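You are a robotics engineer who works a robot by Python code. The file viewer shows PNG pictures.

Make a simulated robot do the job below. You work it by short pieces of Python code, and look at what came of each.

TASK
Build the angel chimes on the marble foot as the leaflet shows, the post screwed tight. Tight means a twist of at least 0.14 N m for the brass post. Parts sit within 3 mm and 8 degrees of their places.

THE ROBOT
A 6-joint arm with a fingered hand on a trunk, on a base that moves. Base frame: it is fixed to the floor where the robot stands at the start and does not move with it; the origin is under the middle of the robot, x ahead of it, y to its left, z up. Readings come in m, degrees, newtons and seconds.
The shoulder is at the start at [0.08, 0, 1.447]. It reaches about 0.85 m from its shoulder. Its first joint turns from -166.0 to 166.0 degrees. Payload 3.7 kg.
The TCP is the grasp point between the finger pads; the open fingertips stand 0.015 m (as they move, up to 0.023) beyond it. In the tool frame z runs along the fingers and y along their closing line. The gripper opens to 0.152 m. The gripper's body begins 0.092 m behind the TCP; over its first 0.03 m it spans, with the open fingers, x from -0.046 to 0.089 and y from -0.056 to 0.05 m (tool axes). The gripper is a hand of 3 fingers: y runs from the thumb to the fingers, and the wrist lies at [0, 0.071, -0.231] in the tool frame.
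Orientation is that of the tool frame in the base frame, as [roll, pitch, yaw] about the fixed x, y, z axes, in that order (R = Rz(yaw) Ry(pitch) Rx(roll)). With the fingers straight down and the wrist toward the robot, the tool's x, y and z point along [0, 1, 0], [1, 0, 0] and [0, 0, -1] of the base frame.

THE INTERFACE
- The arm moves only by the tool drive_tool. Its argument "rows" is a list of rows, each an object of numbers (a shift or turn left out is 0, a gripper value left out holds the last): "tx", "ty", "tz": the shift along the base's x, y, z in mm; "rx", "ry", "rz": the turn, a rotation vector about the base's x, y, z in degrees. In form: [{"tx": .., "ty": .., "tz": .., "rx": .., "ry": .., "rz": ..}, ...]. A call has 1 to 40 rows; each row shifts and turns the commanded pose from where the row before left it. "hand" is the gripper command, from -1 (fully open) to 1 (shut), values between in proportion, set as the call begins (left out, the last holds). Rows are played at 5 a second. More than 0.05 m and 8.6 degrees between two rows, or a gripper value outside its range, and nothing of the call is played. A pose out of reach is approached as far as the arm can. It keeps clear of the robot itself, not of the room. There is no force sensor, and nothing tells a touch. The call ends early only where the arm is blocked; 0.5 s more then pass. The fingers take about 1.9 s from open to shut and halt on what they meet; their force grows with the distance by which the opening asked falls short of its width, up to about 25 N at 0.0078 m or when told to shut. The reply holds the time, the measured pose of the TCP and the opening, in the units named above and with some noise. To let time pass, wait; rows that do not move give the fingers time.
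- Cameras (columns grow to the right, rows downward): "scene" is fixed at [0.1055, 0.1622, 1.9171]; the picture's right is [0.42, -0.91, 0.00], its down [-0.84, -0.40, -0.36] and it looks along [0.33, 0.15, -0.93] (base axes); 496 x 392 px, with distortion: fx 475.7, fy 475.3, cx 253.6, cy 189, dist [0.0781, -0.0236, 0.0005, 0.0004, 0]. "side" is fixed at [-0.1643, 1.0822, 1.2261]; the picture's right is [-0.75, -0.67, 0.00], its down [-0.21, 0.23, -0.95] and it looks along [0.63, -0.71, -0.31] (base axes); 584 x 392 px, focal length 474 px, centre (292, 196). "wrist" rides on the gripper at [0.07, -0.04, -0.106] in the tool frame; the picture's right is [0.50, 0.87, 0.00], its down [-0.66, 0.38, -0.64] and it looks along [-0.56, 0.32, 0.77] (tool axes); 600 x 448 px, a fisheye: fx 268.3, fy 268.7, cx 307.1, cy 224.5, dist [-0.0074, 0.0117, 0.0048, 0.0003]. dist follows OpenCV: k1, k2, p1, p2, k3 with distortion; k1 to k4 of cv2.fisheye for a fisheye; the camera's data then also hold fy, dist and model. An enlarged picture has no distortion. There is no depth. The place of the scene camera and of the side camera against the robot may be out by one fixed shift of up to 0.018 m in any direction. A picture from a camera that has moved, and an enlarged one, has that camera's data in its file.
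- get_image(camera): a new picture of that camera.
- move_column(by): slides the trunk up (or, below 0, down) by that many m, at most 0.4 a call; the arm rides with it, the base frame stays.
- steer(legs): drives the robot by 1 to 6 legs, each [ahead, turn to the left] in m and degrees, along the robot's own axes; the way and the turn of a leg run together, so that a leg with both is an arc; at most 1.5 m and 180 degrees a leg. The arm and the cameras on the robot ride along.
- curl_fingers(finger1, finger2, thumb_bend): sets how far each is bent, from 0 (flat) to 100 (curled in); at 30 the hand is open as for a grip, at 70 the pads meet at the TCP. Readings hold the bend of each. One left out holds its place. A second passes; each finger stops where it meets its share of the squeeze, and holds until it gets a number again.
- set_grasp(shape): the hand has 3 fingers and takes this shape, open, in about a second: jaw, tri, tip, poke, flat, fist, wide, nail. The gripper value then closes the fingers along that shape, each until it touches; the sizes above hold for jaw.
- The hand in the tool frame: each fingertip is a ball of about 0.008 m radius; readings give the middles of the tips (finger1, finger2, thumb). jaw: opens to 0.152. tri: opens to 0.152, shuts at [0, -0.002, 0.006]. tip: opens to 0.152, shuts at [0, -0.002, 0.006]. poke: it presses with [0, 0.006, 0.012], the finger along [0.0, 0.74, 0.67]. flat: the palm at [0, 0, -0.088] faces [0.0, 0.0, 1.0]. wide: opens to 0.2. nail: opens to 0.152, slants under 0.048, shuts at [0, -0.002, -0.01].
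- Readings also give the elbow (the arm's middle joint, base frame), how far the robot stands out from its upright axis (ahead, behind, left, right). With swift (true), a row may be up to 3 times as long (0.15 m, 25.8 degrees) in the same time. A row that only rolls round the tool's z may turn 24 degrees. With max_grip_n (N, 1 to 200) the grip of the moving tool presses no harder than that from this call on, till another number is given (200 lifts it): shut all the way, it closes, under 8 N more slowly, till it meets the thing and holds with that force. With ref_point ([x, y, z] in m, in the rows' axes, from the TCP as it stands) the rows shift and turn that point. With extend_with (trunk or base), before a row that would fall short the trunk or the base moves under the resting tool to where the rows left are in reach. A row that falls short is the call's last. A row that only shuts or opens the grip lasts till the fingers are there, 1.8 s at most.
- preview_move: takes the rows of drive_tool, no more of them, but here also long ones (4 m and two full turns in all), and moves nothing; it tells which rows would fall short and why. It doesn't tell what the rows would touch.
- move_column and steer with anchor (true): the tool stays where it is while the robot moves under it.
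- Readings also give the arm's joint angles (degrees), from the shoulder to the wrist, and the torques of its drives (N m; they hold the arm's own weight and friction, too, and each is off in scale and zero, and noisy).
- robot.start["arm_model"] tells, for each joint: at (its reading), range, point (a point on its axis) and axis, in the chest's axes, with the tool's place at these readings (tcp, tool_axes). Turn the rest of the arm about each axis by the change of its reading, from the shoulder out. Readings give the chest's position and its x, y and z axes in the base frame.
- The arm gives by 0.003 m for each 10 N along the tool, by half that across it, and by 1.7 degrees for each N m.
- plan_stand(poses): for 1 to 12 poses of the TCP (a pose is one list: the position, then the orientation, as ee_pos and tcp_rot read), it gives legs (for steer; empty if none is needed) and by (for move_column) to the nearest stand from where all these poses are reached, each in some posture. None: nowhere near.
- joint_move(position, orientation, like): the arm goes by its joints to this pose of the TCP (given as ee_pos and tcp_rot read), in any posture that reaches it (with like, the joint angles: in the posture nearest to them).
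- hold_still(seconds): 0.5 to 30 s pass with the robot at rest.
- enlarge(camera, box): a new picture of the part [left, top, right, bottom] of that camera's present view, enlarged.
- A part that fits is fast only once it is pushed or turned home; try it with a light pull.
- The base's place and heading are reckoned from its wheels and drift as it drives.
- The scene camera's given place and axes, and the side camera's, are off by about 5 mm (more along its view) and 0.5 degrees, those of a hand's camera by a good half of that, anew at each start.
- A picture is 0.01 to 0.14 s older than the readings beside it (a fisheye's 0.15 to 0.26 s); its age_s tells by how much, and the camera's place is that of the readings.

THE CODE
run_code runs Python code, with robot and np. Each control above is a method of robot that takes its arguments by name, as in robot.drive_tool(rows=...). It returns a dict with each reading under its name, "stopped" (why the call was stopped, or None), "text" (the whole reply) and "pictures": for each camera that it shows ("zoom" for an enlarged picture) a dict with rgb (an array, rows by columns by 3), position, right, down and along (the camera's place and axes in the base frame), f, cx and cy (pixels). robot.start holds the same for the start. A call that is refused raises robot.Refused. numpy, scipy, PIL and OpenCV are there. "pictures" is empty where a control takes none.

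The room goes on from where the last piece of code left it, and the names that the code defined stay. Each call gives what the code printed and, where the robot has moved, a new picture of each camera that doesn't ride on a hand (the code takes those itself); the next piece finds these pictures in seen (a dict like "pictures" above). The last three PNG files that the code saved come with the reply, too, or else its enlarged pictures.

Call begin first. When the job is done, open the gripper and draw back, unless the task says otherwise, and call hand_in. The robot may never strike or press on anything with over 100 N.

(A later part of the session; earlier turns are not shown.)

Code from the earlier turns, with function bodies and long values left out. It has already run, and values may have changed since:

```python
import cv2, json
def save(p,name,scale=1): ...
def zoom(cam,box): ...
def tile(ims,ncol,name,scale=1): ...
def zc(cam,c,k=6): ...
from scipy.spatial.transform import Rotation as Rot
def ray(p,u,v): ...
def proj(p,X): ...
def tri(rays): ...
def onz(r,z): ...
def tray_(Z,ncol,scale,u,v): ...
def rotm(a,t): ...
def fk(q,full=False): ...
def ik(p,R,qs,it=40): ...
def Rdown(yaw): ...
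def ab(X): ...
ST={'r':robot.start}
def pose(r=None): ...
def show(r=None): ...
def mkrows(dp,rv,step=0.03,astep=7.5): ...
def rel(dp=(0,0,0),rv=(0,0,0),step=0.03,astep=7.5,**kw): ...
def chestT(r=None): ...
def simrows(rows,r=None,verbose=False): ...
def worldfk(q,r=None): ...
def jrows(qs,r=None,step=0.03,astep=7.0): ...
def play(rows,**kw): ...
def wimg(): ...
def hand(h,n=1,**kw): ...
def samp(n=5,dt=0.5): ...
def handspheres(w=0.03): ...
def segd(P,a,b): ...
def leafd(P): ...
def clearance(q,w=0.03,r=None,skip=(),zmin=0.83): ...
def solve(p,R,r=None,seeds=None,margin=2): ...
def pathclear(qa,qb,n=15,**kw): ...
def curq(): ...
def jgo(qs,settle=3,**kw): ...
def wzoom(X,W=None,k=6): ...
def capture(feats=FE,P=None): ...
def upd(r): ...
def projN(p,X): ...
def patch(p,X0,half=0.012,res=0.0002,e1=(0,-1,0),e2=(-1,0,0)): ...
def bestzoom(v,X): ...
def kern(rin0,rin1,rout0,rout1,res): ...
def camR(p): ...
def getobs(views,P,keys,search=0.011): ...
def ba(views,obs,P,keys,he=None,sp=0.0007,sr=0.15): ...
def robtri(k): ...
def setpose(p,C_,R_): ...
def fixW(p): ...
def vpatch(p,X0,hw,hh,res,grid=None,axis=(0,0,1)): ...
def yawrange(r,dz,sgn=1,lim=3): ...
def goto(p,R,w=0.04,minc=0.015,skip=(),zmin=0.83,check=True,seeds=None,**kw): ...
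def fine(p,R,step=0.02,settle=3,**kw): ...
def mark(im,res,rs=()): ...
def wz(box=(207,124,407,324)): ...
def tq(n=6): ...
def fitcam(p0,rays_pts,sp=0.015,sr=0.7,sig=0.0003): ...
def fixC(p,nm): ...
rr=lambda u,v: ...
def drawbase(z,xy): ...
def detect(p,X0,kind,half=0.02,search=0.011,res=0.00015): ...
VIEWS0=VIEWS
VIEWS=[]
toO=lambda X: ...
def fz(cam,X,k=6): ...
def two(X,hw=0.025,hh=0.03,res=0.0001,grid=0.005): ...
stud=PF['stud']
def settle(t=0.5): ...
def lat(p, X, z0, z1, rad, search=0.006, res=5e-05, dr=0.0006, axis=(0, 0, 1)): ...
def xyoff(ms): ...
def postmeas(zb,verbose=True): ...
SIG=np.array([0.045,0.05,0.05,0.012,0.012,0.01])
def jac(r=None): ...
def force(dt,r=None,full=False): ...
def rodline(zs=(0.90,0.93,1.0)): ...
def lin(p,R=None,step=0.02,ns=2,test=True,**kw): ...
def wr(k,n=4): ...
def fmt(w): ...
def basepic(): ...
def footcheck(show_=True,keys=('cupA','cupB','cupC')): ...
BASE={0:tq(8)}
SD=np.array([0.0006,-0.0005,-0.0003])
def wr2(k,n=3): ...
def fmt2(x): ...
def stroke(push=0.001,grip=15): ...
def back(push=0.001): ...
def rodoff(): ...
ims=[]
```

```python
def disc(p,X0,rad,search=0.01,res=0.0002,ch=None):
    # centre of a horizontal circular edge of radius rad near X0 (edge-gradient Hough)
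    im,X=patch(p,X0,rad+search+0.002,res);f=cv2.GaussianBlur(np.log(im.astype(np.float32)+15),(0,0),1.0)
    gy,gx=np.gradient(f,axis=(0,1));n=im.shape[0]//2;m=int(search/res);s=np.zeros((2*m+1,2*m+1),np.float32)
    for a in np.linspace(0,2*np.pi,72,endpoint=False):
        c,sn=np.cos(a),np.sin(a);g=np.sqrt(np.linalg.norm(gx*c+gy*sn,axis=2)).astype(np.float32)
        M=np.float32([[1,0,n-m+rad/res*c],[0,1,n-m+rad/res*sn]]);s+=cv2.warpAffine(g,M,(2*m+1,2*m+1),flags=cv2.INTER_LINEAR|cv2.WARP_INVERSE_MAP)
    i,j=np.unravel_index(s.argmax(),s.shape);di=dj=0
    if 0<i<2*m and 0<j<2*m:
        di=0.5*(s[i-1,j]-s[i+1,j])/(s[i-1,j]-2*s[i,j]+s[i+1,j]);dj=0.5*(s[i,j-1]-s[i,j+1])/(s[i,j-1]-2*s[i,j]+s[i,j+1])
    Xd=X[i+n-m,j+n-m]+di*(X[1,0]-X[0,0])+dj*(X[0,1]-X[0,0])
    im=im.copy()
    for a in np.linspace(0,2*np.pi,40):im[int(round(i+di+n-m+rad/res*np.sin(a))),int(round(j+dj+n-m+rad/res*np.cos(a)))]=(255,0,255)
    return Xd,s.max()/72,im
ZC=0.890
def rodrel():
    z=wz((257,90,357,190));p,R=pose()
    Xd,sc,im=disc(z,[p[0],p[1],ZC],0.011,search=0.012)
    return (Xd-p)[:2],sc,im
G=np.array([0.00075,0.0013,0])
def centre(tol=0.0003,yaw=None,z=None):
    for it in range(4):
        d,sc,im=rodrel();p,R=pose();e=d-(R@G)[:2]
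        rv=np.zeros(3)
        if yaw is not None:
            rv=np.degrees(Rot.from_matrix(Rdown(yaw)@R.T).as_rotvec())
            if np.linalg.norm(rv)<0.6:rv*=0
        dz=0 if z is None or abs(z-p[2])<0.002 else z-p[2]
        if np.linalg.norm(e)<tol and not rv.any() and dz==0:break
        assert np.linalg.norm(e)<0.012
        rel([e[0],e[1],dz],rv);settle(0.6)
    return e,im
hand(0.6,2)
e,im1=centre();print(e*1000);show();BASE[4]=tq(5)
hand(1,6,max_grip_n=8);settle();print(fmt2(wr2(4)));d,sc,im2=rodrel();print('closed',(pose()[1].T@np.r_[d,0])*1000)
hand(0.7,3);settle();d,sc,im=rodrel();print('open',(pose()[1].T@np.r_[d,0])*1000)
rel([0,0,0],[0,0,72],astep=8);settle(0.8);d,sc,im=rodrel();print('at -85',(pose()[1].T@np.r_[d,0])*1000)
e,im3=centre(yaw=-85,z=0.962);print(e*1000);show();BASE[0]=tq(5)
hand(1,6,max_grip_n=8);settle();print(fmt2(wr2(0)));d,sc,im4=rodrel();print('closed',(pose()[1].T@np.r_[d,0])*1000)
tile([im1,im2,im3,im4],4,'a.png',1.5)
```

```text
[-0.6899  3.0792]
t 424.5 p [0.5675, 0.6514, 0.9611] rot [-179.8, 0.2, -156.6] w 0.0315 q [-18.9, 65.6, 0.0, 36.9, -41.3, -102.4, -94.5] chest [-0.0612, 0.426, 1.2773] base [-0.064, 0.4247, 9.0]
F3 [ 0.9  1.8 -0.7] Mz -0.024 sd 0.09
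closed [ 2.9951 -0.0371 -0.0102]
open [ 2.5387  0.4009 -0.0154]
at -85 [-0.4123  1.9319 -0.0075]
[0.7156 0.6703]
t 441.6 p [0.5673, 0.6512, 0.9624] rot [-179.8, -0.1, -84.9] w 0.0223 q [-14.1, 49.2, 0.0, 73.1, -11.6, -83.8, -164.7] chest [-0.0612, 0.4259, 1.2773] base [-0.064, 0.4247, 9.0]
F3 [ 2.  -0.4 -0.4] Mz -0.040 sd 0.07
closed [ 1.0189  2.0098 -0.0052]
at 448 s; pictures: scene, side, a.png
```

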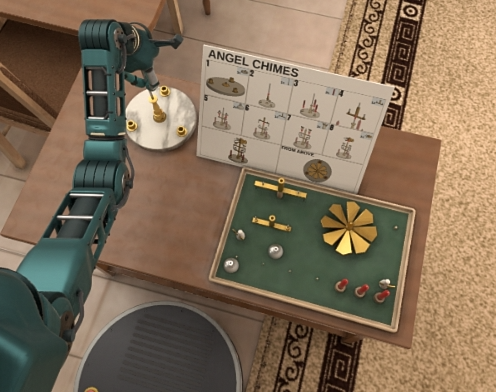

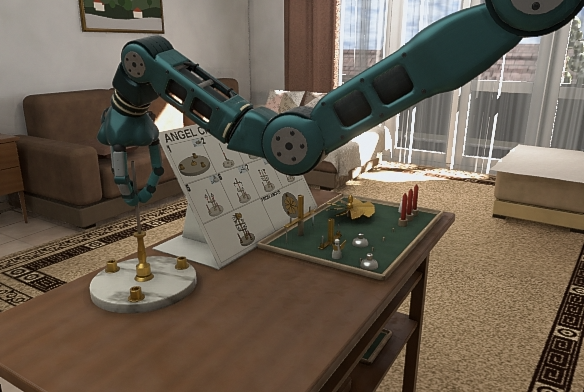

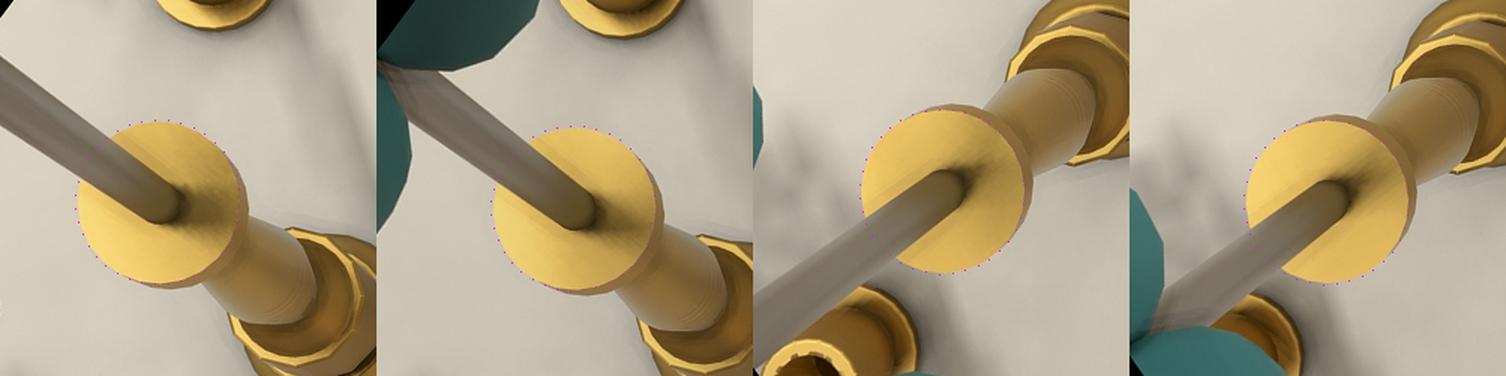

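```python
def disc(p,X0,rad,search=0.01,res=0.0002,mode='gold'):
    im,X=patch(p,X0,rad+search+0.002,res);f=cv2.GaussianBlur(np.log(im.astype(np.float32)+15),(0,0),1.0)
    gy,gx=np.gradient(f,axis=(0,1));n=im.shape[0]//2;m=int(search/res);s=np.zeros((2*m+1,2*m+1),np.float32)
    tc=p['position']-np.array(X0);tc=np.array([-tc[1],-tc[0]]);tc/=np.linalg.norm(tc)
    for a in np.linspace(0,2*np.pi,72,endpoint=False):
        c,sn=np.cos(a),np.sin(a);gr=gx*c+gy*sn
        if c*tc[0]+sn*tc[1]>0.15: g=np.maximum(0,-gr[...,0])
        else: g=np.linalg.norm(gr,axis=2)
        g=np.sqrt(g).astype(np.float32)
        M=np.float32([[1,0,n-m+rad/res*c],[0,1,n-m+rad/res*sn]]);s+=cv2.warpAffine(g,M,(2*m+1,2*m+1),flags=cv2.INTER_LINEAR|cv2.WARP_INVERSE_MAP)
    i,j=np.unravel_index(s.argmax(),s.shape);di=dj=0
    if 0<i<2*m and 0<j<2*m:
        di=0.5*(s[i-1,j]-s[i+1,j])/(s[i-1,j]-2*s[i,j]+s[i+1,j]);dj=0.5*(s[i,j-1]-s[i,j+1])/(s[i,j-1]-2*s[i,j]+s[i,j+1])
    Xd=X[i+n-m,j+n-m]+di*(X[1,0]-X[0,0])+dj*(X[0,1]-X[0,0])
    im=im.copy()
    for a in np.linspace(0,2*np.pi,40):im[int(round(i+di+n-m+rad/res*np.sin(a))),int(round(j+dj+n-m+rad/res*np.cos(a)))]=(255,0,255)
    return Xd,s.max()/72,im
def rep(tag):
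    d,sc,im=rodrel();print(tag,'hand-rod mm',(-d*1000).round(2),'ee',ST['r']['ee_pos'],ST['r']['tcp_rot'],ST['r']['joint angles']);return im
ims=[rep('closed')]
hand(0.6,3);settle();ims.append(rep('opened'))
for dp in [(1,0),(1,0),(-1,0),(-1,0),(0,1),(0,1),(0,-1),(0,-1)]:
    rel([dp[0]*0.001,dp[1]*0.001,0]);settle(0.7);ims.append(rep(dp))
hand(0.7,3);settle();rep('h.7');hand(0.6,3);settle();rep('h.6')
tile(ims,5,'a.png')
```

```text
closed hand-rod mm [1.9  1.17] ee [0.5677, 0.6513, 0.9601] [-179.8, -0.1, -84.9] [-14.1, 49.3, 0.0, 72.9, -11.7, -83.6, -164.7]
opened hand-rod mm [1.21 1.25] ee [0.5671, 0.6514, 0.9604] [-179.8, -0.1, -84.9] [-14.1, 49.3, 0.0, 72.9, -11.6, -83.7, -164.7]
(1, 0) hand-rod mm [1.71 0.77] ee [0.5681, 0.6516, 0.9612] [-179.8, -0.1, -84.9] [-14.1, 49.5, 0.0, 72.5, -11.6, -83.5, -164.7]
(1, 0) hand-rod mm [ 4.89 -0.24] ee [0.57, 0.65, 0.9623] [-179.8, -0.1, -84.9] [-14.0, 49.8, 0.0, 72.1, -11.6, -83.4, -164.7]
(-1, 0) hand-rod mm [3.61 0.75] ee [0.5699, 0.651, 0.9617] [-179.8, -0.1, -84.9] [-14.1, 49.6, 0.0, 72.5, -11.6, -83.6, -164.7]
(-1, 0) hand-rod mm [1.78 1.35] ee [0.5691, 0.6516, 0.9597] [-179.8, -0.1, -84.9] [-14.1, 49.3, 0.0, 72.7, -11.6, -83.5, -164.7]
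(0, 1) hand-rod mm [1.83 4.74] ee [0.5691, 0.654, 0.9604] [-179.8, -0.1, -84.9] [-14.2, 49.5, 0.0, 72.3, -11.7, -83.3, -164.5]
(0, 1) hand-rod mm [2.64 4.23] ee [0.5697, 0.6535, 0.9608] [-179.8, -0.1, -84.9] [-14.3, 49.6, 0.0, 72.3, -11.8, -83.5, -164.5]
(0, -1) hand-rod mm [2.55 1.32] ee [0.5691, 0.6522, 0.9618] [-179.8, -0.1, -84.9] [-14.2, 49.6, 0.0, 72.3, -11.7, -83.4, -164.5]
(0, -1) hand-rod mm [2.86 1.17] ee [0.5687, 0.6517, 0.9604] [-179.8, -0.1, -84.9] [-14.1, 49.4, 0.0, 72.6, -11.7, -83.6, -164.7]
h.7 hand-rod mm [2.84 1.29] ee [0.5687, 0.6518, 0.9605] [-179.8, -0.1, -84.9] [-14.1, 49.4, 0.0, 72.6, -11.7, -83.6, -164.7]
h.6 hand-rod mm [2.87 1.26] ee [0.5687, 0.6518, 0.9605] [-179.8, -0.1, -84.9] [-14.1, 49.4, 0.0, 72.6, -11.7, -83.6, -164.7]
at 463 s; pictures: scene, side, a.png
```

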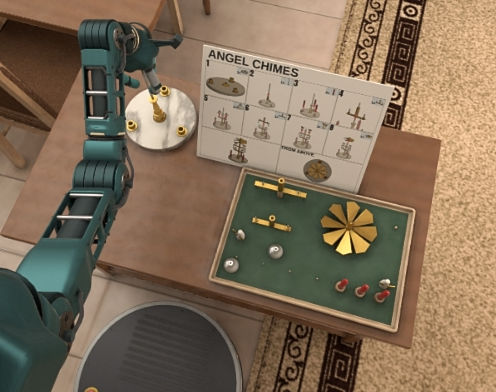

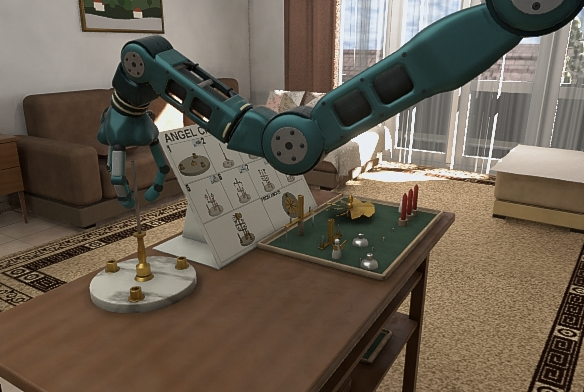

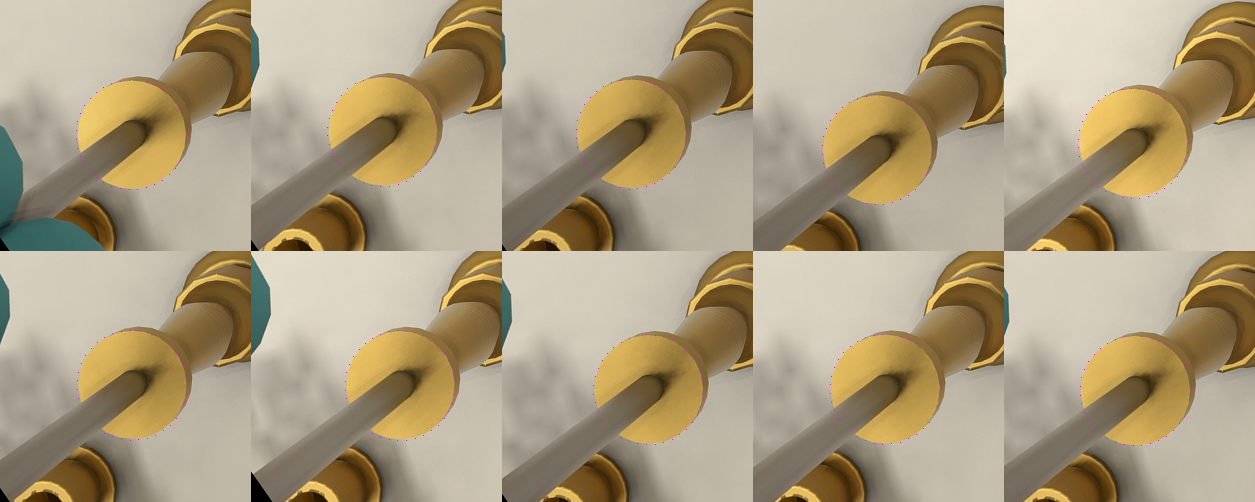

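```python
def camtool(z):
    p,R=pose();return R.T@(z['position']-p),R.T@camR(z)
CT=[]
def rawrel(Rn,zt=0.961):
    z=wz((257,90,357,190));ct,Rt=camtool(z);CT.append((ct,Rt))
    return z
def fingerx():
    return fz('side',[0.567,0.651,0.99])
logs=[]
def rep2(tag):
    z=rawrel(None);f=fingerx();logs.append((tag,z,f,ST['r']))
rep2('0')
for dp in [(1,0),(1,0),(1,0),(-1,0),(-1,0),(-1,0),(0,1),(0,1),(0,-1),(0,-1)]:
    rel([dp[0]*0.001,dp[1]*0.001,0]);settle(0.7);rep2(dp)
print(np.array([c[0] for c in CT])*1000)
z0=logs[0][1];g0=cv2.cvtColor(logs[0][2]['rgb'],cv2.COLOR_RGB2GRAY).astype(np.float32)
for tag,z,f,r in logs:
    zz_=setpose(z,z0['position'],camR(z0));Xd,sc,im=disc(zz_,[0.567,0.651,ZC],0.011)
    Xa,sc,im=disc(z,[0.567,0.651,ZC],0.011)
    print(tag,'raw hand shift',(-(Xd[:2]-[0.567,0.651])*1000).round(2),'abs collar',((Xa[:2]-[0.567,0.651])*1000).round(2),'ee',((np.array(r['ee_pos'])-[0.567,0.651,0.961])*1000).round(1),'cam',((z['position']-z0['position'])*1000).round(1))
tile([logs[0][2],logs[3][2]],2,'a.png')
```

```text
[[  71.3932  -42.1218 -111.1737]
 [  72.2296  -42.5401 -109.0729]
 [  70.9886  -40.9473 -109.9786]
 [  71.3108  -42.3178 -109.0764]
 [  71.4569  -41.7132 -110.2723]
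 [  70.5725  -41.8863 -109.6755]
 [  71.1952  -43.3295 -107.2699]
 [  71.6911  -40.9837 -110.2819]
 [  70.2868  -43.216  -109.8748]
 [  70.5164  -43.5964 -108.2687]
 [  70.16    -42.9278 -109.4726]]
0 raw hand shift [1.17 0.45] abs collar [-1.17 -0.45] ee [ 1.7  0.8 -0.5] cam [0. 0. 0.]
(1, 0) raw hand shift [2.12 0.92] abs collar [-0.59 -1.46] ee [2.2 1.7 0.1] cam [ 1.   0.1 -1.5]
(1, 0) raw hand shift [3.88 0.56] abs collar [-1.56 -0.81] ee [5.  0.3 0.2] cam [ 2.1 -0.2 -0.5]
(1, 0) raw hand shift [4.8 1. ] abs collar [-0.12 -0.18] ee [5.8 1.4 1.5] cam [ 4.3  0.7 -0.1]
(-1, 0) raw hand shift [3.08 1.22] abs collar [-1.81  0.17] ee [ 3.4  2.1 -0.1] cam [ 1.3  1.2 -0.5]
(-1, 0) raw hand shift [2.23 0.44] abs collar [-0.57 -0.83] ee [ 3.  0. -1.] cam [ 1. -0. -2.]
(-1, 0) raw hand shift [ 0.25 -0.02] abs collar [-0.8  -1.41] ee [-0.5 -0.3  1.5] cam [-1.  -0.8 -1.9]
(0, 1) raw hand shift [0.17 0.57] abs collar [-1.36  0.19] ee [ 0.8  2.7 -1.5] cam [-2.   1.5 -1.9]
(0, 1) raw hand shift [0.49 2.25] abs collar [-0.44 -1.43] ee [ 0.2  0.7 -0.2] cam [-0.5  1.1 -1. ]
(0, -1) raw hand shift [0.77 0.84] abs collar [-1.37 -1.22] ee [-0.6  0.   0.7] cam [-0.9  0.2 -1.7]
(0, -1) raw hand shift [ 0.4  -0.37] abs collar [-0.88 -0.15] ee [ 0.2 -0.7  0. ] cam [-0.8 -0.2 -1.2]
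at 476 s; pictures: scene, side, a.png
```

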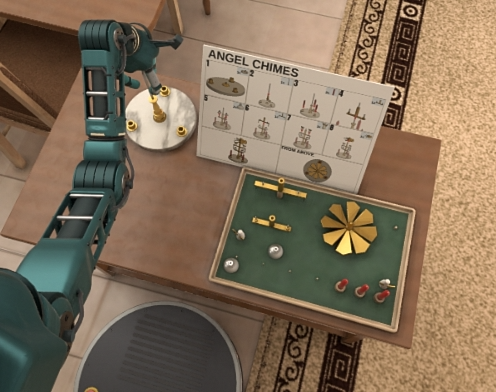

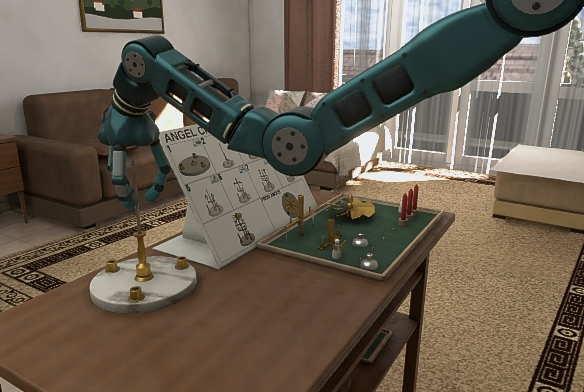

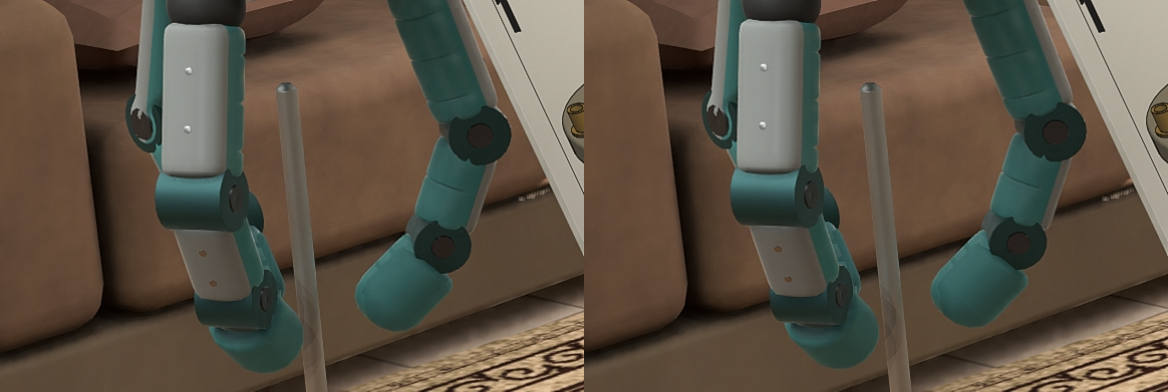

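```python
allc=list(CT)
for v in VIEWS0+VIEWS:
    p,R=pose(v['r']);z=fixW(v['W']);allc.append((R.T@(z['position']-p),R.T@camR(z)))
CTP=np.mean([c[0] for c in allc],0);CTR=Rot.from_matrix(np.array([c[1] for c in allc])).mean().as_matrix()
print(CTP*1000,np.std([c[0] for c in allc],0)*1000,np.degrees(np.std([Rot.from_matrix(CTR.T@c[1]).as_rotvec() for c in allc],0)))
def fixT(z,r=None):
    p,R=pose(r);return setpose(z,p+R@CTP,R@CTR)
def rodrel():
    z=fixT(zoom('wrist',(257,90,357,190)));p,R=pose()
    Xd,sc,im=disc(z,[p[0],p[1],ZC],0.011,search=0.012)
    return (Xd-p)[:2],sc,im
def centre(tol=0.0006,yaw=None,z=None):
    for it in range(5):
        d,sc,im=rodrel();p,R=pose();e=d-(R@G)[:2]
        rv=np.zeros(3)
        if yaw is not None:
            rv=np.degrees(Rot.from_matrix(Rdown(yaw)@R.T).as_rotvec())
            if np.linalg.norm(rv)<0.7:rv*=0
        dz=0 if z is None or abs(z-p[2])<0.0025 else z-p[2]
        if np.linalg.norm(e)<tol and not rv.any() and dz==0:break
        assert np.linalg.norm(e)<0.012
        rel([e[0],e[1],dz],rv);settle(0.6)
    return e,im
SD=np.array([0,0,-0.0002])
ims=[]
def stroke2(grip=8,ang=72):
    e,im=centre(yaw=-85,z=0.961)
    hand(1,6,max_grip_n=grip);settle(0.5);a=wr2(0,2);d0=pose()[1].T@np.r_[rodrel()[0],0]
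    rel(SD,[0,0,-ang],astep=6);settle(0.6);b=wr2(4,2);d1=pose()[1].T@np.r_[rodrel()[0],0]
    print((d0[:2]*1000).round(1),fmt2(a),'|',(d1[:2]*1000).round(1),fmt2(b));ims.append(basepic())
    hand(0.65,3);rel(-SD,[0,0,ang],astep=8);settle(0.6);return a,b
for i in range(4):
    a,b=stroke2()
    if np.linalg.norm(b[1][:2])>5:break
footcheck();tile(ims,5,'a.png',0.95)
```

```text
[  70.8605  -42.4816 -109.7412] [0.7683 0.9215 1.0297] [0.1006 0.1032 0.0529]
[1.2 0.8] F3 [-0.4 -0.6 -0.3] Mz -0.013 sd 0.13 | [1.2 0.3] F3 [ 0.7 -2.6 -0.7] Mz 0.028 sd 0.04
[0.4 1.5] F3 [-0.6 -0.  -1.1] Mz 0.019 sd 0.05 | [1.2 1.5] F3 [-1.1 -0.8 -1.1] Mz -0.143 sd 0.09
[-0.   0.7] F3 [-1.2 -0.7 -0.5] Mz -0.011 sd 0.07 | [-0.3  0.2] F3 [ 0.4 -2.4 -1.5] Mz 0.023 sd 0.02
[1.  0.7] F3 [-1.2 -1.  -0.5] Mz -0.036 sd 0.04 | [ 1.1 -0.2] F3 [ 2.1 -1.8  0.6] Mz 0.098 sd 0.05
{'cupA': [-0.43, -1.4], 'cupB': [-0.01, -0.18], 'cupC': [-1.04, -0.65]}
at 538 s; pictures: scene, side, a.png
```

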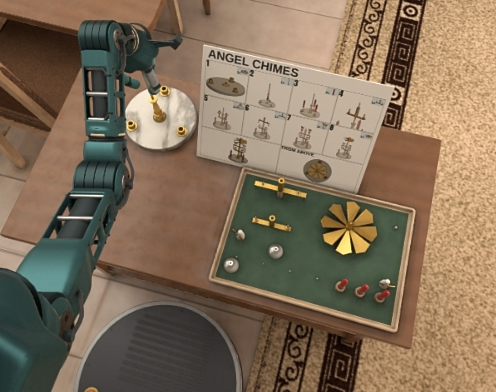

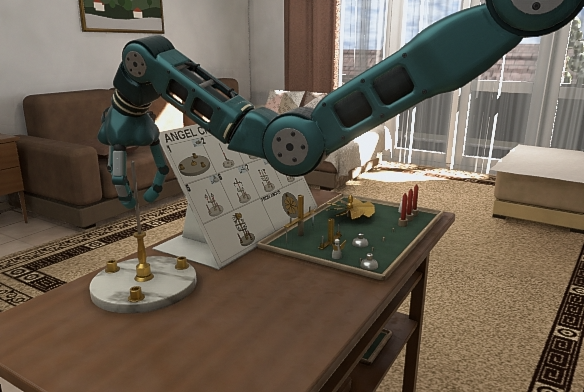

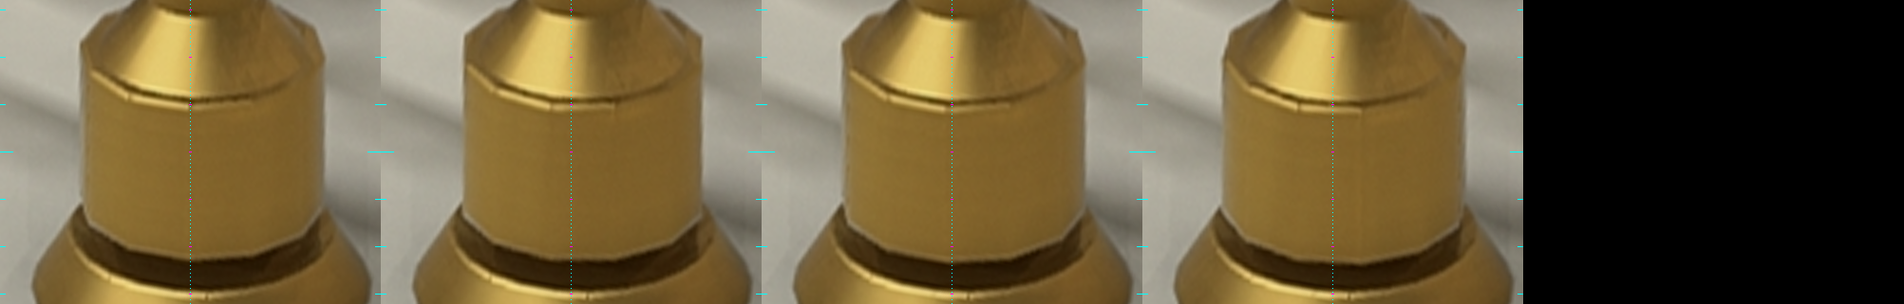

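```python
ZC=0.889;SD=np.array([0.0002,-0.0005,-0.0002]);ims=[]
for i in range(10):
    a,b=stroke2(grip=12)
    if np.linalg.norm(b[1][:2])>5:break
footcheck();tile(ims,5,'a.png',0.95)
```

```text
[0.2 1.3] F3 [-1.4 -1.  -1.2] Mz -0.039 sd 0.08 | [-0.  1.] F3 [-0.3 -2.6 -1.3] Mz 0.003 sd 0.05
[0.8 1.2] F3 [-0.7 -0.3 -0.3] Mz -0.003 sd 0.08 | [0.3 0.4] F3 [ 2.6 -1.6  0.6] Mz -0.001 sd 0.02
[0.4 0.5] F3 [-1.4 -0.7 -0.2] Mz -0.006 sd 0.07 | [0.6 0.1] F3 [-0.7 -0.4 -1.9] Mz 0.118 sd 0.08
[0.6 1.7] F3 [ 0.6 -0.9 -0.3] Mz -0.039 sd 0.02 | [0.8 1.2] F3 [ 1.8 -3.6 -0.6] Mz 0.034 sd 0.05
[-0.1  1.2] F3 [-0.3 -0.6 -0.1] Mz -0.033 sd 0.04 | [-0.4  0.9] F3 [-0.2 -1.  -0.1] Mz 0.089 sd 0.08
[0.5 1. ] F3 [-0.6 -0.6 -0.6] Mz -0.005 sd 0.04 | [0.6 0.3] F3 [ 2.5 -1.7 -0.1] Mz 0.075 sd 0.03
[1.  1.5] F3 [ 0.6 -0.1 -0.4] Mz 0.010 sd 0.03 | [1.4 1. ] F3 [ 3.8 -3.   0.5] Mz -0.057 sd 0.03
[1.3 1.3] F3 [-0.9 -0.5 -1.2] Mz -0.020 sd 0.05 | [0.9 0.4] F3 [ 0.9 -3.6  0.2] Mz 0.031 sd 0.04
[0.2 1.2] F3 [-3.  -1.1 -2.3] Mz 0.003 sd 0.04 | [1.3 0.4] F3 [-2.  -2.3 -2.1] Mz 0.047 sd 0.07
[0.3 1.8] F3 [ 0.7  0.4 -3. ] Mz 0.008 sd 0.04 | [0.8 1.6] F3 [-0.9 -1.2 -1.6] Mz 0.031 sd 0.05
{'cupA': [-0.46, -1.25], 'cupB': [-0.02, 0.07], 'cupC': [-1.12, -0.43]}
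at 681 s; pictures: scene, side, a.png
```

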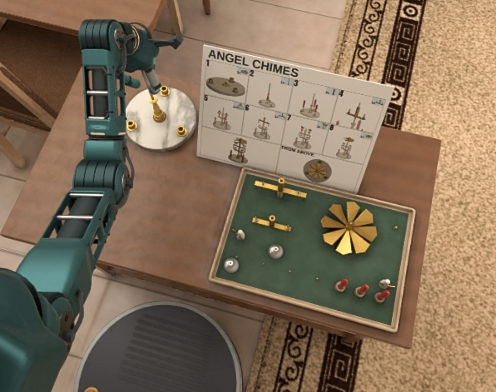

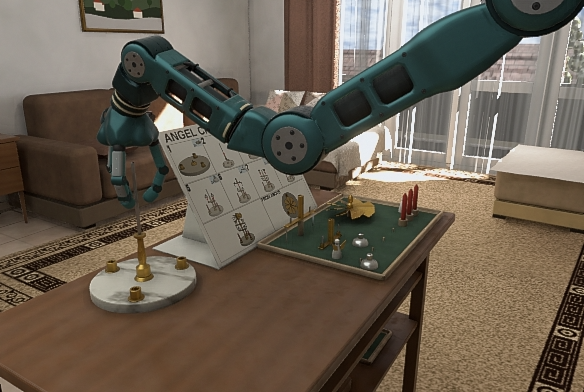

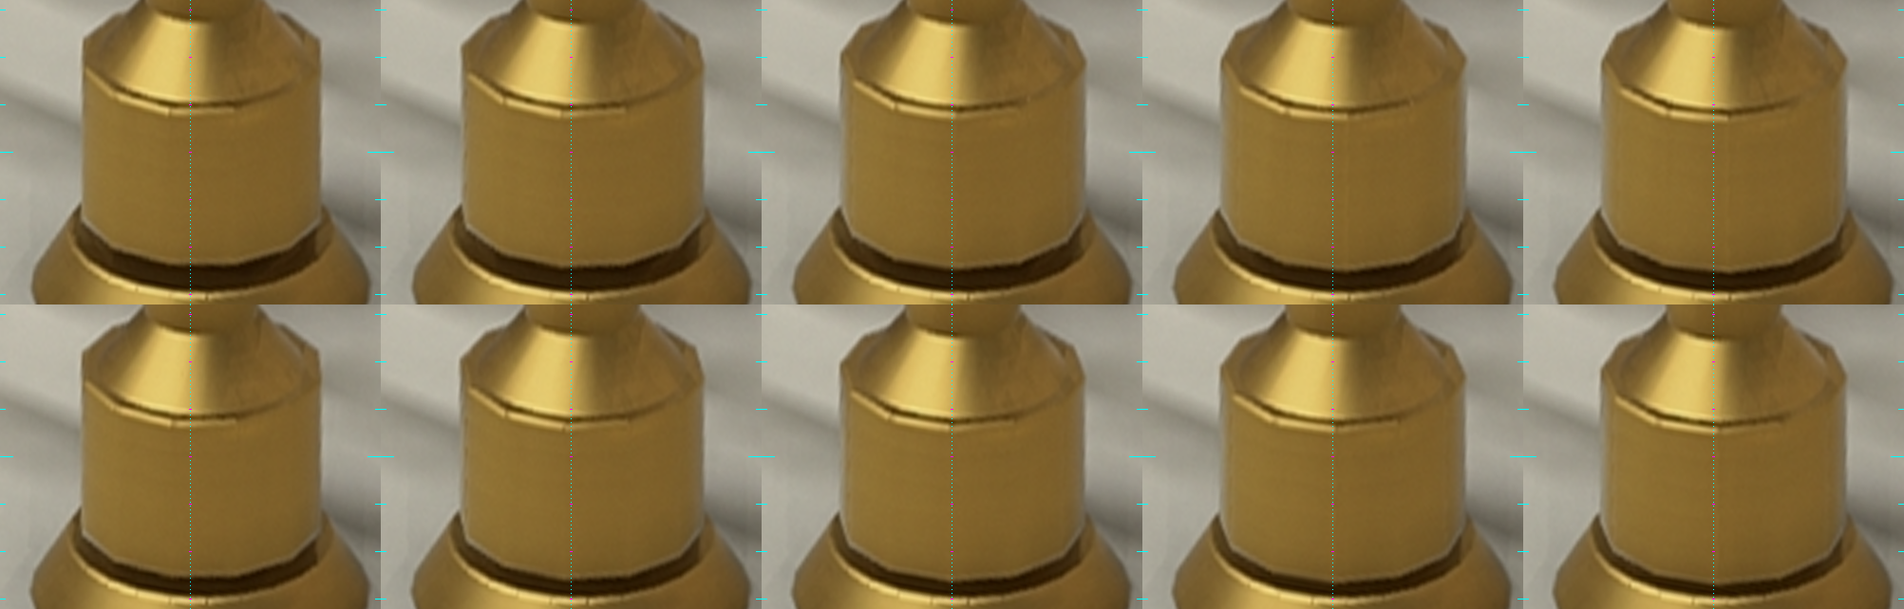

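```python
ZC=0.8872;ims=[]
def basepic():
    X=stud+[0,0,-0.007];return vpatch(fz('side',X),X,0.02,0.016,0.00008,0.005)[0]
for i in range(6):
    a,b=stroke2(grip=12)
    fc=footcheck()
    if np.linalg.norm(b[1][:2])>5 or max(np.linalg.norm(v) for v in fc.values())>2.5:break
tile(ims,3,'a.png',1)
```

```text
[-0.   1.7] F3 [ 0.  -0.6 -0.3] Mz -0.040 sd 0.05 | [0.8 0.8] F3 [ 0.1 -2.4 -1.4] Mz -0.154 sd 0.02
{'cupA': [-0.46, -1.22], 'cupB': [-0.03, 0.1], 'cupC': [-1.12, -0.41]}
[0.8 1.5] F3 [-0.5 -0.4 -1.3] Mz -0.017 sd 0.05 | [1.1 1.5] F3 [-0.5 -2.4 -3. ] Mz 0.036 sd 0.05
{'cupA': [-0.47, -1.25], 'cupB': [-0.02, 0.13], 'cupC': [-1.12, -0.38]}
[0.7 1.3] F3 [ 0.7  2.7 -1.8] Mz 0.109 sd 0.04 | [1.  0.8] F3 [ 2.5 -1.1 -2.8] Mz -0.095 sd 0.06
{'cupA': [-0.48, -1.17], 'cupB': [-0.05, 0.13], 'cupC': [-1.15, -0.39]}
[1.1 1. ] F3 [-1.9 -0.5 -3.1] Mz -0.008 sd 0.08 | [0.7 0.5] F3 [ 1.   0.4 -4.9] Mz -0.076 sd 0.03
{'cupA': [-0.48, -1.17], 'cupB': [-0.05, 0.14], 'cupC': [-1.15, -0.38]}
[0.7 1.3] F3 [-1.6 -0.4 -2.9] Mz 0.014 sd 0.03 | [1.3 0.8] F3 [-1.2 -1.  -3.3] Mz 0.057 sd 0.04
{'cupA': [-0.47, -1.19], 'cupB': [-0.03, 0.15], 'cupC': [-1.14, -0.37]}
[1.3 1.5] F3 [ 0.7  1.  -1.5] Mz 0.046 sd 0.05 | [2.2 0.4] F3 [ 3.3  0.6 -1.6] Mz -0.033 sd 0.02
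{'cupA': [-0.5, -1.19], 'cupB': [-0.05, 0.13], 'cupC': [-1.17, -0.39]}
at 772 s; pictures: scene, side, a.png
```

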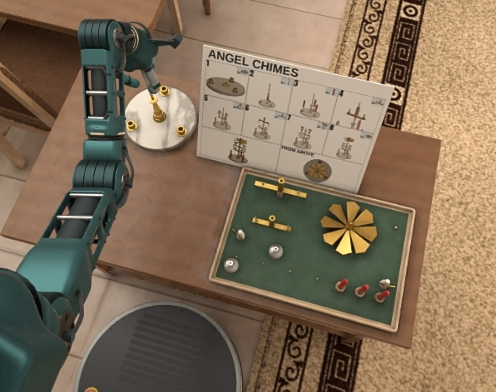

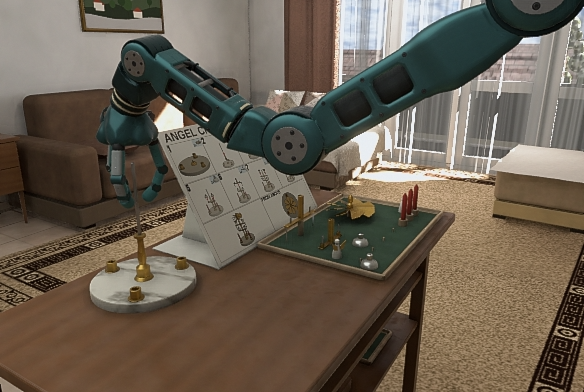

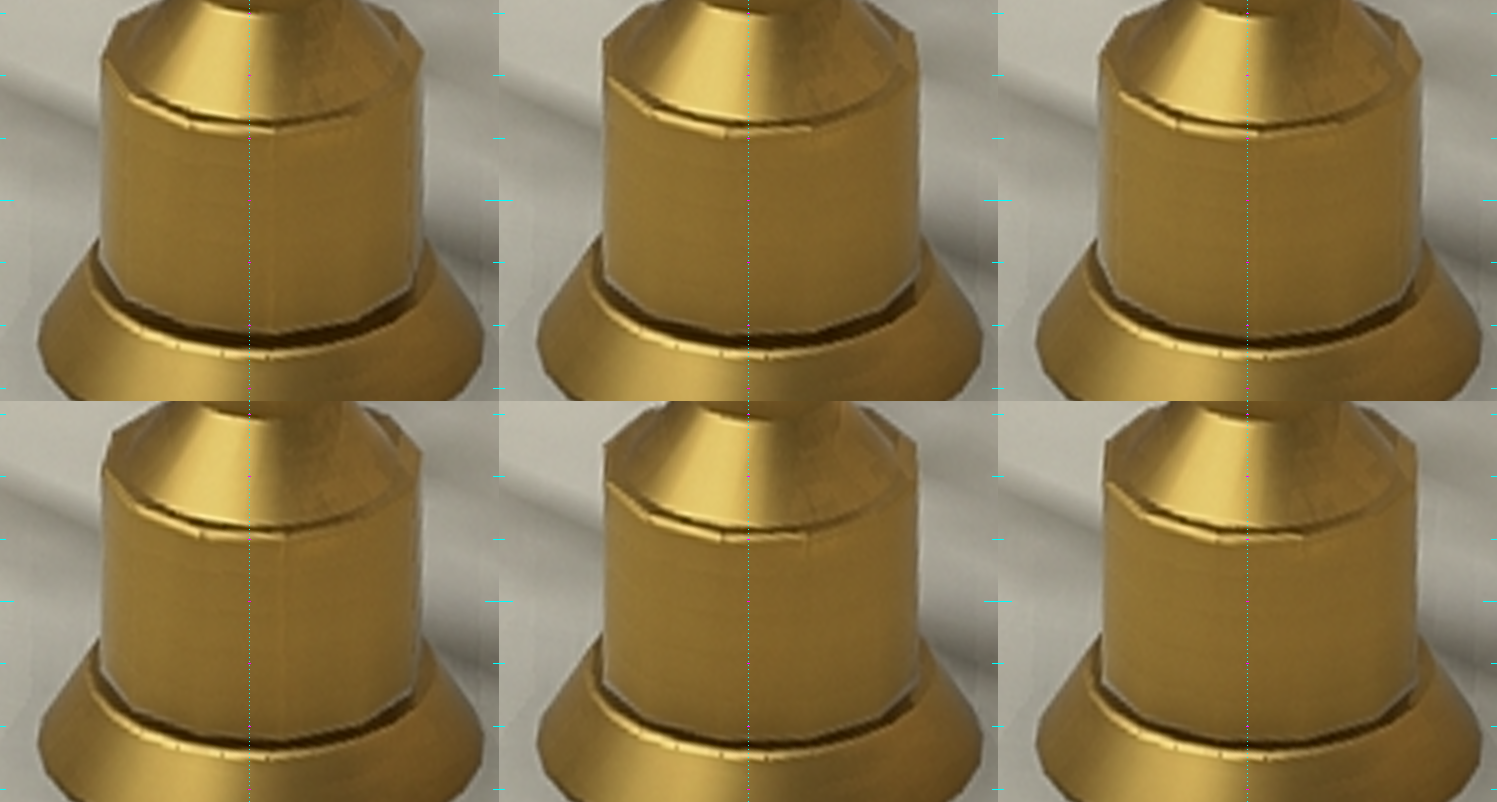

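```python
ZC=0.8866
def Mnoise():
    J=jac();return np.sqrt(np.diag(np.linalg.inv((J/SIG)@(J/SIG).T)))
def tqs(n): return np.array([upd(robot.hold_still(seconds=0.5))['joint torques'] for i in range(n)])
centre(yaw=-85,z=0.961,tol=0.0004);show();print(Mnoise())
B0=tq(14);rel([0,0,0],[0,0,-15],astep=5);settle(0.8);B1=tq(14);print(Mnoise());rel([0,0,0],[0,0,15],astep=5);settle(0.8)
centre(yaw=-85,z=0.961,tol=0.0004)
ims=[basepic()]
hand(1,8,max_grip_n=200);settle();print('grip',ST['r']['gripper_width'],fmt(force(tq(8)-B0,full=True)))
r=rel([0,0,0],[0,0,-15],astep=2.5);print('first',fmt(force(np.array(r['joint torques'])-B1,full=True)))
T=tqs(12)
for k in range(0,12,3):print(fmt(force(T[k:k+3].mean(0)-B1,full=True)))
print((T.mean(0)-B1).round(3))
ims.append(basepic());tile(ims,2,'a.png')
```

```text
t 777.9 p [0.5687, 0.6524, 0.9618] rot [-179.8, 0.5, -84.7] w 0.0259 q [-14.0, 49.3, 0.0, 73.0, -11.2, -83.7, -164.6] chest [-0.0602, 0.4249, 1.2772] base [-0.064, 0.4247, 9.0]
[0.3421 0.1671 0.0943 0.0397 0.0774 0.016 ]
[0.3516 0.1818 0.0938 0.0433 0.0793 0.0203]
grip 0.0005 F [ 1.54  1.25 -1.81]  M [0.139 0.144 0.057]
first F [ 1.52 -0.21 -1.69]  M [ 0.228 -0.147  0.179]
F [ 2.67  0.63 -1.99]  M [-0.022 -0.022  0.04 ]
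F [ 3.08  0.74 -2.05]  M [-0.064  0.069  0.023]
F [ 2.67  0.46 -1.96]  M [-0.038 -0.024  0.028]
F [ 2.65  0.5  -1.81]  M [-0.081 -0.011  0.012]
[-0.245  0.298  0.008  0.263  0.051 -0.512 -0.044]
at 812 s; pictures: scene, side, a.png
```

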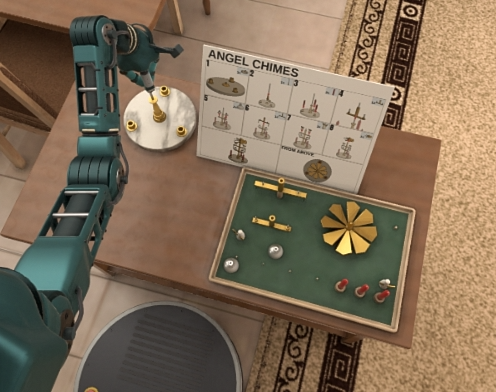

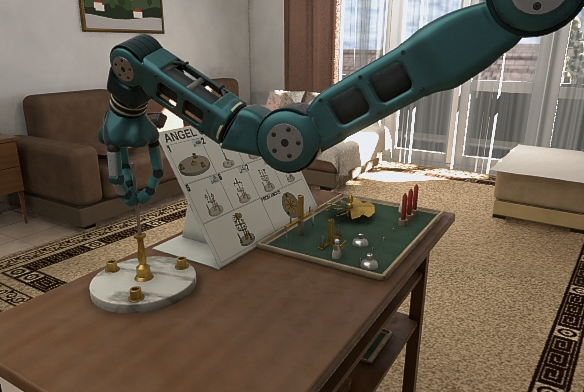

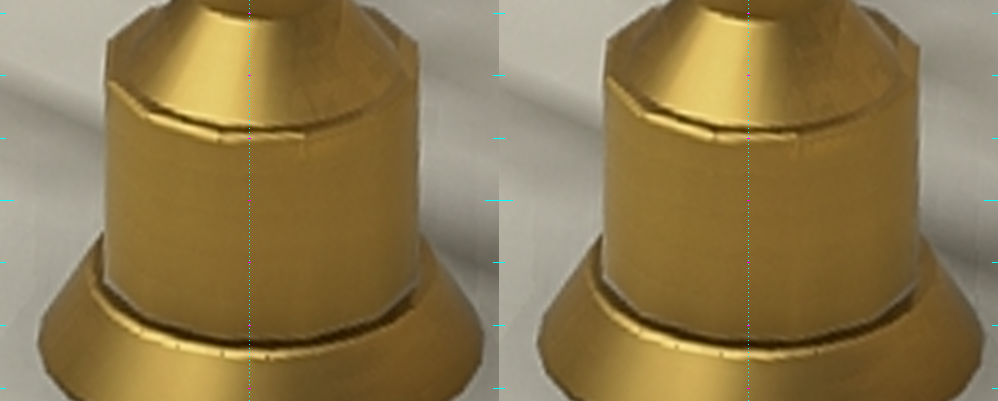

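```python
hand(0.35,3);settle()
axis=np.array([0.5662,0.6517]);az=21.0
def Rtilt(turn=0,tilt=35):
    a=np.radians(az);ax_=np.array([np.sin(a),-np.cos(a),0])  # right-hand rotation brings the hand's body toward the robot
    return Rot.from_euler('z',turn,degrees=True).as_matrix()@rotm(ax_,np.radians(tilt))@Rdown(az+210)
Rt=Rtilt();print('tool z',Rt[:,2],'gap dir',Rt@np.array([np.cos(np.radians(210)),np.sin(np.radians(210)),0]))
for turn in (20,10,0,-15,-30,-45):
    R_=Rtilt(turn);p_=np.r_[axis,0.847]-R_@[0,0,0.006]
    qs=solve(p_,R_);print(turn,[q.round(0) for q in qs],[clearance(q,0.016,zmin=0.80) for q in qs[:1]])
    if qs:
        c,C_=chestT();T,ax,pt=fk(qs[0],True);J=np.vstack([C_@np.cross(ax,T[:3,3]-pt).T,C_@ax.T]);print('   noise',np.sqrt(np.diag(np.linalg.inv((J/SIG)@(J/SIG).T))))
```

```text
tool z [ 0.5355  0.2056 -0.8192] gap dir [0.7647 0.2936 0.5736]
20 [array([ -12.,   21.,    0.,   88.,  -23.,  -49., -122.])] [(np.float64(0.024830262589298102), 'z')]
   noise [0.2636 0.1506 0.1564 0.0244 0.0365 0.0318]
10 [array([ -16.,   21.,    0.,   87.,  -37.,  -55., -107.])] [(np.float64(0.024830346603657127), 'z')]
   noise [0.2601 0.1609 0.1572 0.0265 0.0362 0.0311]
0 [array([-20.,  23.,   0.,  84., -47., -63., -95.])] [(np.float64(0.024832802923645203), 'z')]
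   noise [0.2623 0.1743 0.1587 0.0308 0.0352 0.0348]
-15 [array([-25.,  29.,   0.,  75., -58., -76., -79.])] [(np.float64(0.024830178870061115), 'z')]
   noise [0.2813 0.205  0.167  0.0412 0.0341 0.0471]
-30 [array([-28.,  37.,   0.,  60., -63., -88., -65.])] [(np.float64(0.02483036711153841), 'z')]
   noise [0.3449 0.2678 0.1982 0.0606 0.0373 0.0691]
-45 [array([-29.,  50.,   0.,  34., -62., -97., -46.])] [(np.float64(0.0248303518866696), 'z')]
   noise [0.7457 0.5942 0.4225 0.1502 0.0763 0.163 ]
at 815 s; pictures: scene, side
```

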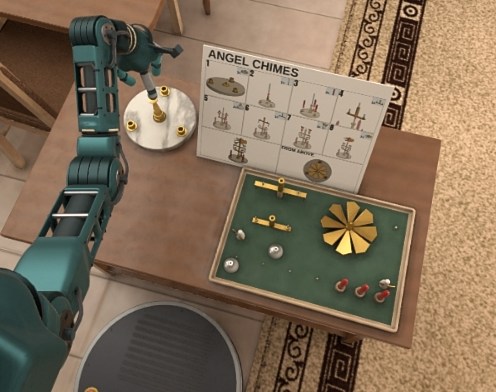

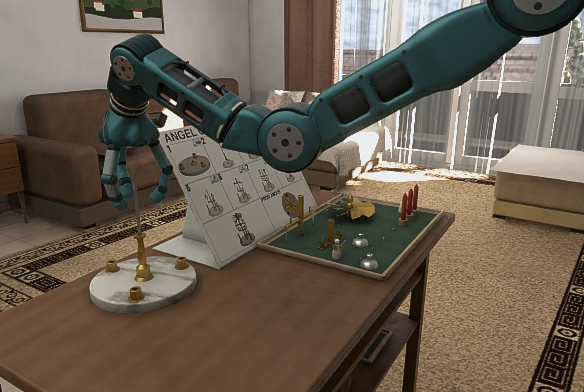

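```python
def tpose(z,turn,tilt=35):
    R_=Rtilt(turn,tilt);return np.r_[axis,z]-R_@(G+[0,0,0.006]),R_
lin(*tpose(0.955,15,0));lin(*tpose(0.955,15,18));lin(*tpose(0.955,15,35));show()
lin(*tpose(0.925,15),step=0.006);show()
tile([fz('side',np.r_[axis,0.96],3),fz('scene',np.r_[axis,0.96],3),wimg()],3,'a.png',1.05)
```

```text
t 819.7 p [0.5637, 0.6478, 0.9623] rot [-160.9, 29.9, -108.9] w 0.0491 q [-14.2, 27.5, 0.0, 101.7, -24.4, -69.9, -125.2] chest [-0.061, 0.426, 1.2776] base [-0.064, 0.4247, 9.0]
t 822.0 p [0.565, 0.6502, 0.9288] rot [-160.4, 29.6, -108.6] w 0.0491 q [-14.6, 25.2, 0.0, 98.0, -26.2, -64.3, -122.3] chest [-0.061, 0.4261, 1.2776] base [-0.064, 0.4247, 9.0]
at 822 s; pictures: scene, side, a.png
```

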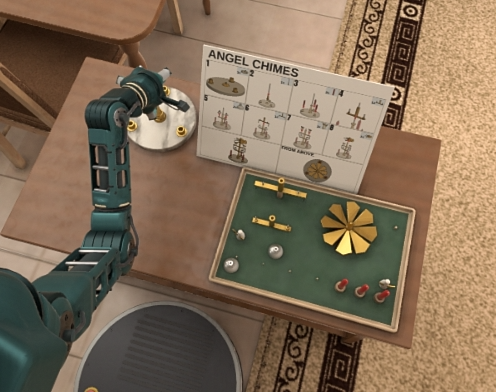

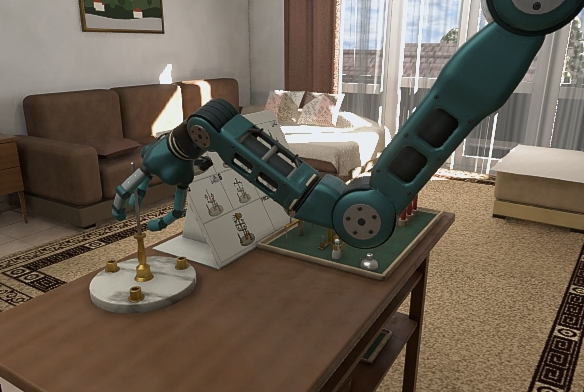

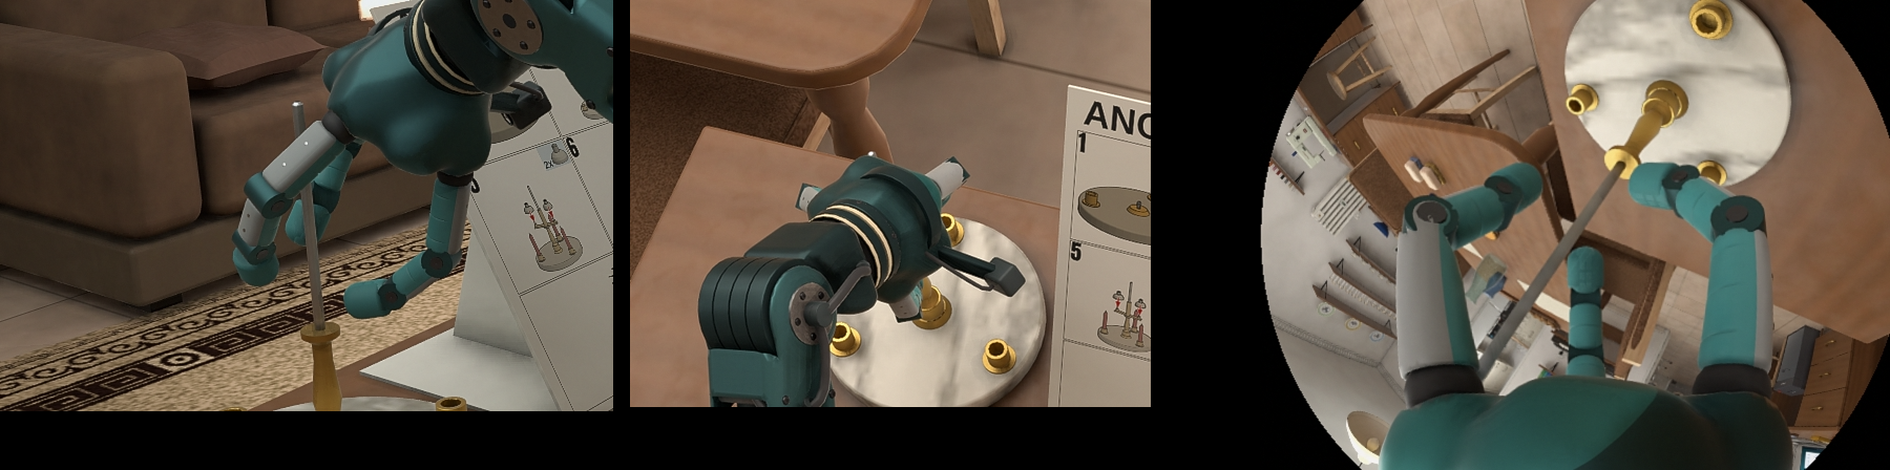

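```python
tp=tq(2)
for z_ in (0.91,0.895,0.88,0.865,0.849):
    lin(*tpose(z_,15),step=0.005);t_=tq(2);F=force(t_-tp);tp=t_;print(z_,ST['r']['ee_pos'],F.round(2),clearance(curq(),0.049,zmin=0.80))
    if np.linalg.norm(F)>1.5:break
hand(0.55,3);settle()
tile([fz('side',np.r_[axis,0.87],4),fz('side',np.r_[axis,0.96],3),fixT(zoom('wrist',(237,110,377,250)))],3,'a.png',1.05)
```

```text
0.91 [0.5655, 0.6496, 0.9151] [0.05 0.03 0.05] (np.float64(0.06614443798822217), 'leaf')
0.895 [0.5652, 0.65, 0.9006] [ 0.21  0.13 -0.19] (np.float64(0.06022613165816514), 'leaf')
0.88 [0.5619, 0.6503, 0.8859] [ 0.21  0.06 -0.1 ] (np.float64(0.04985121742484444), 'z')
0.865 [0.5648, 0.6502, 0.8716] [ 0.07  0.1  -0.05] (np.float64(0.034165935998188623), 'z')
0.849 [0.5648, 0.6481, 0.8551] [ 0.39  0.12 -0.2 ] (np.float64(0.017578278147151738), 'z')
at 839 s; pictures: scene, side, a.png
```

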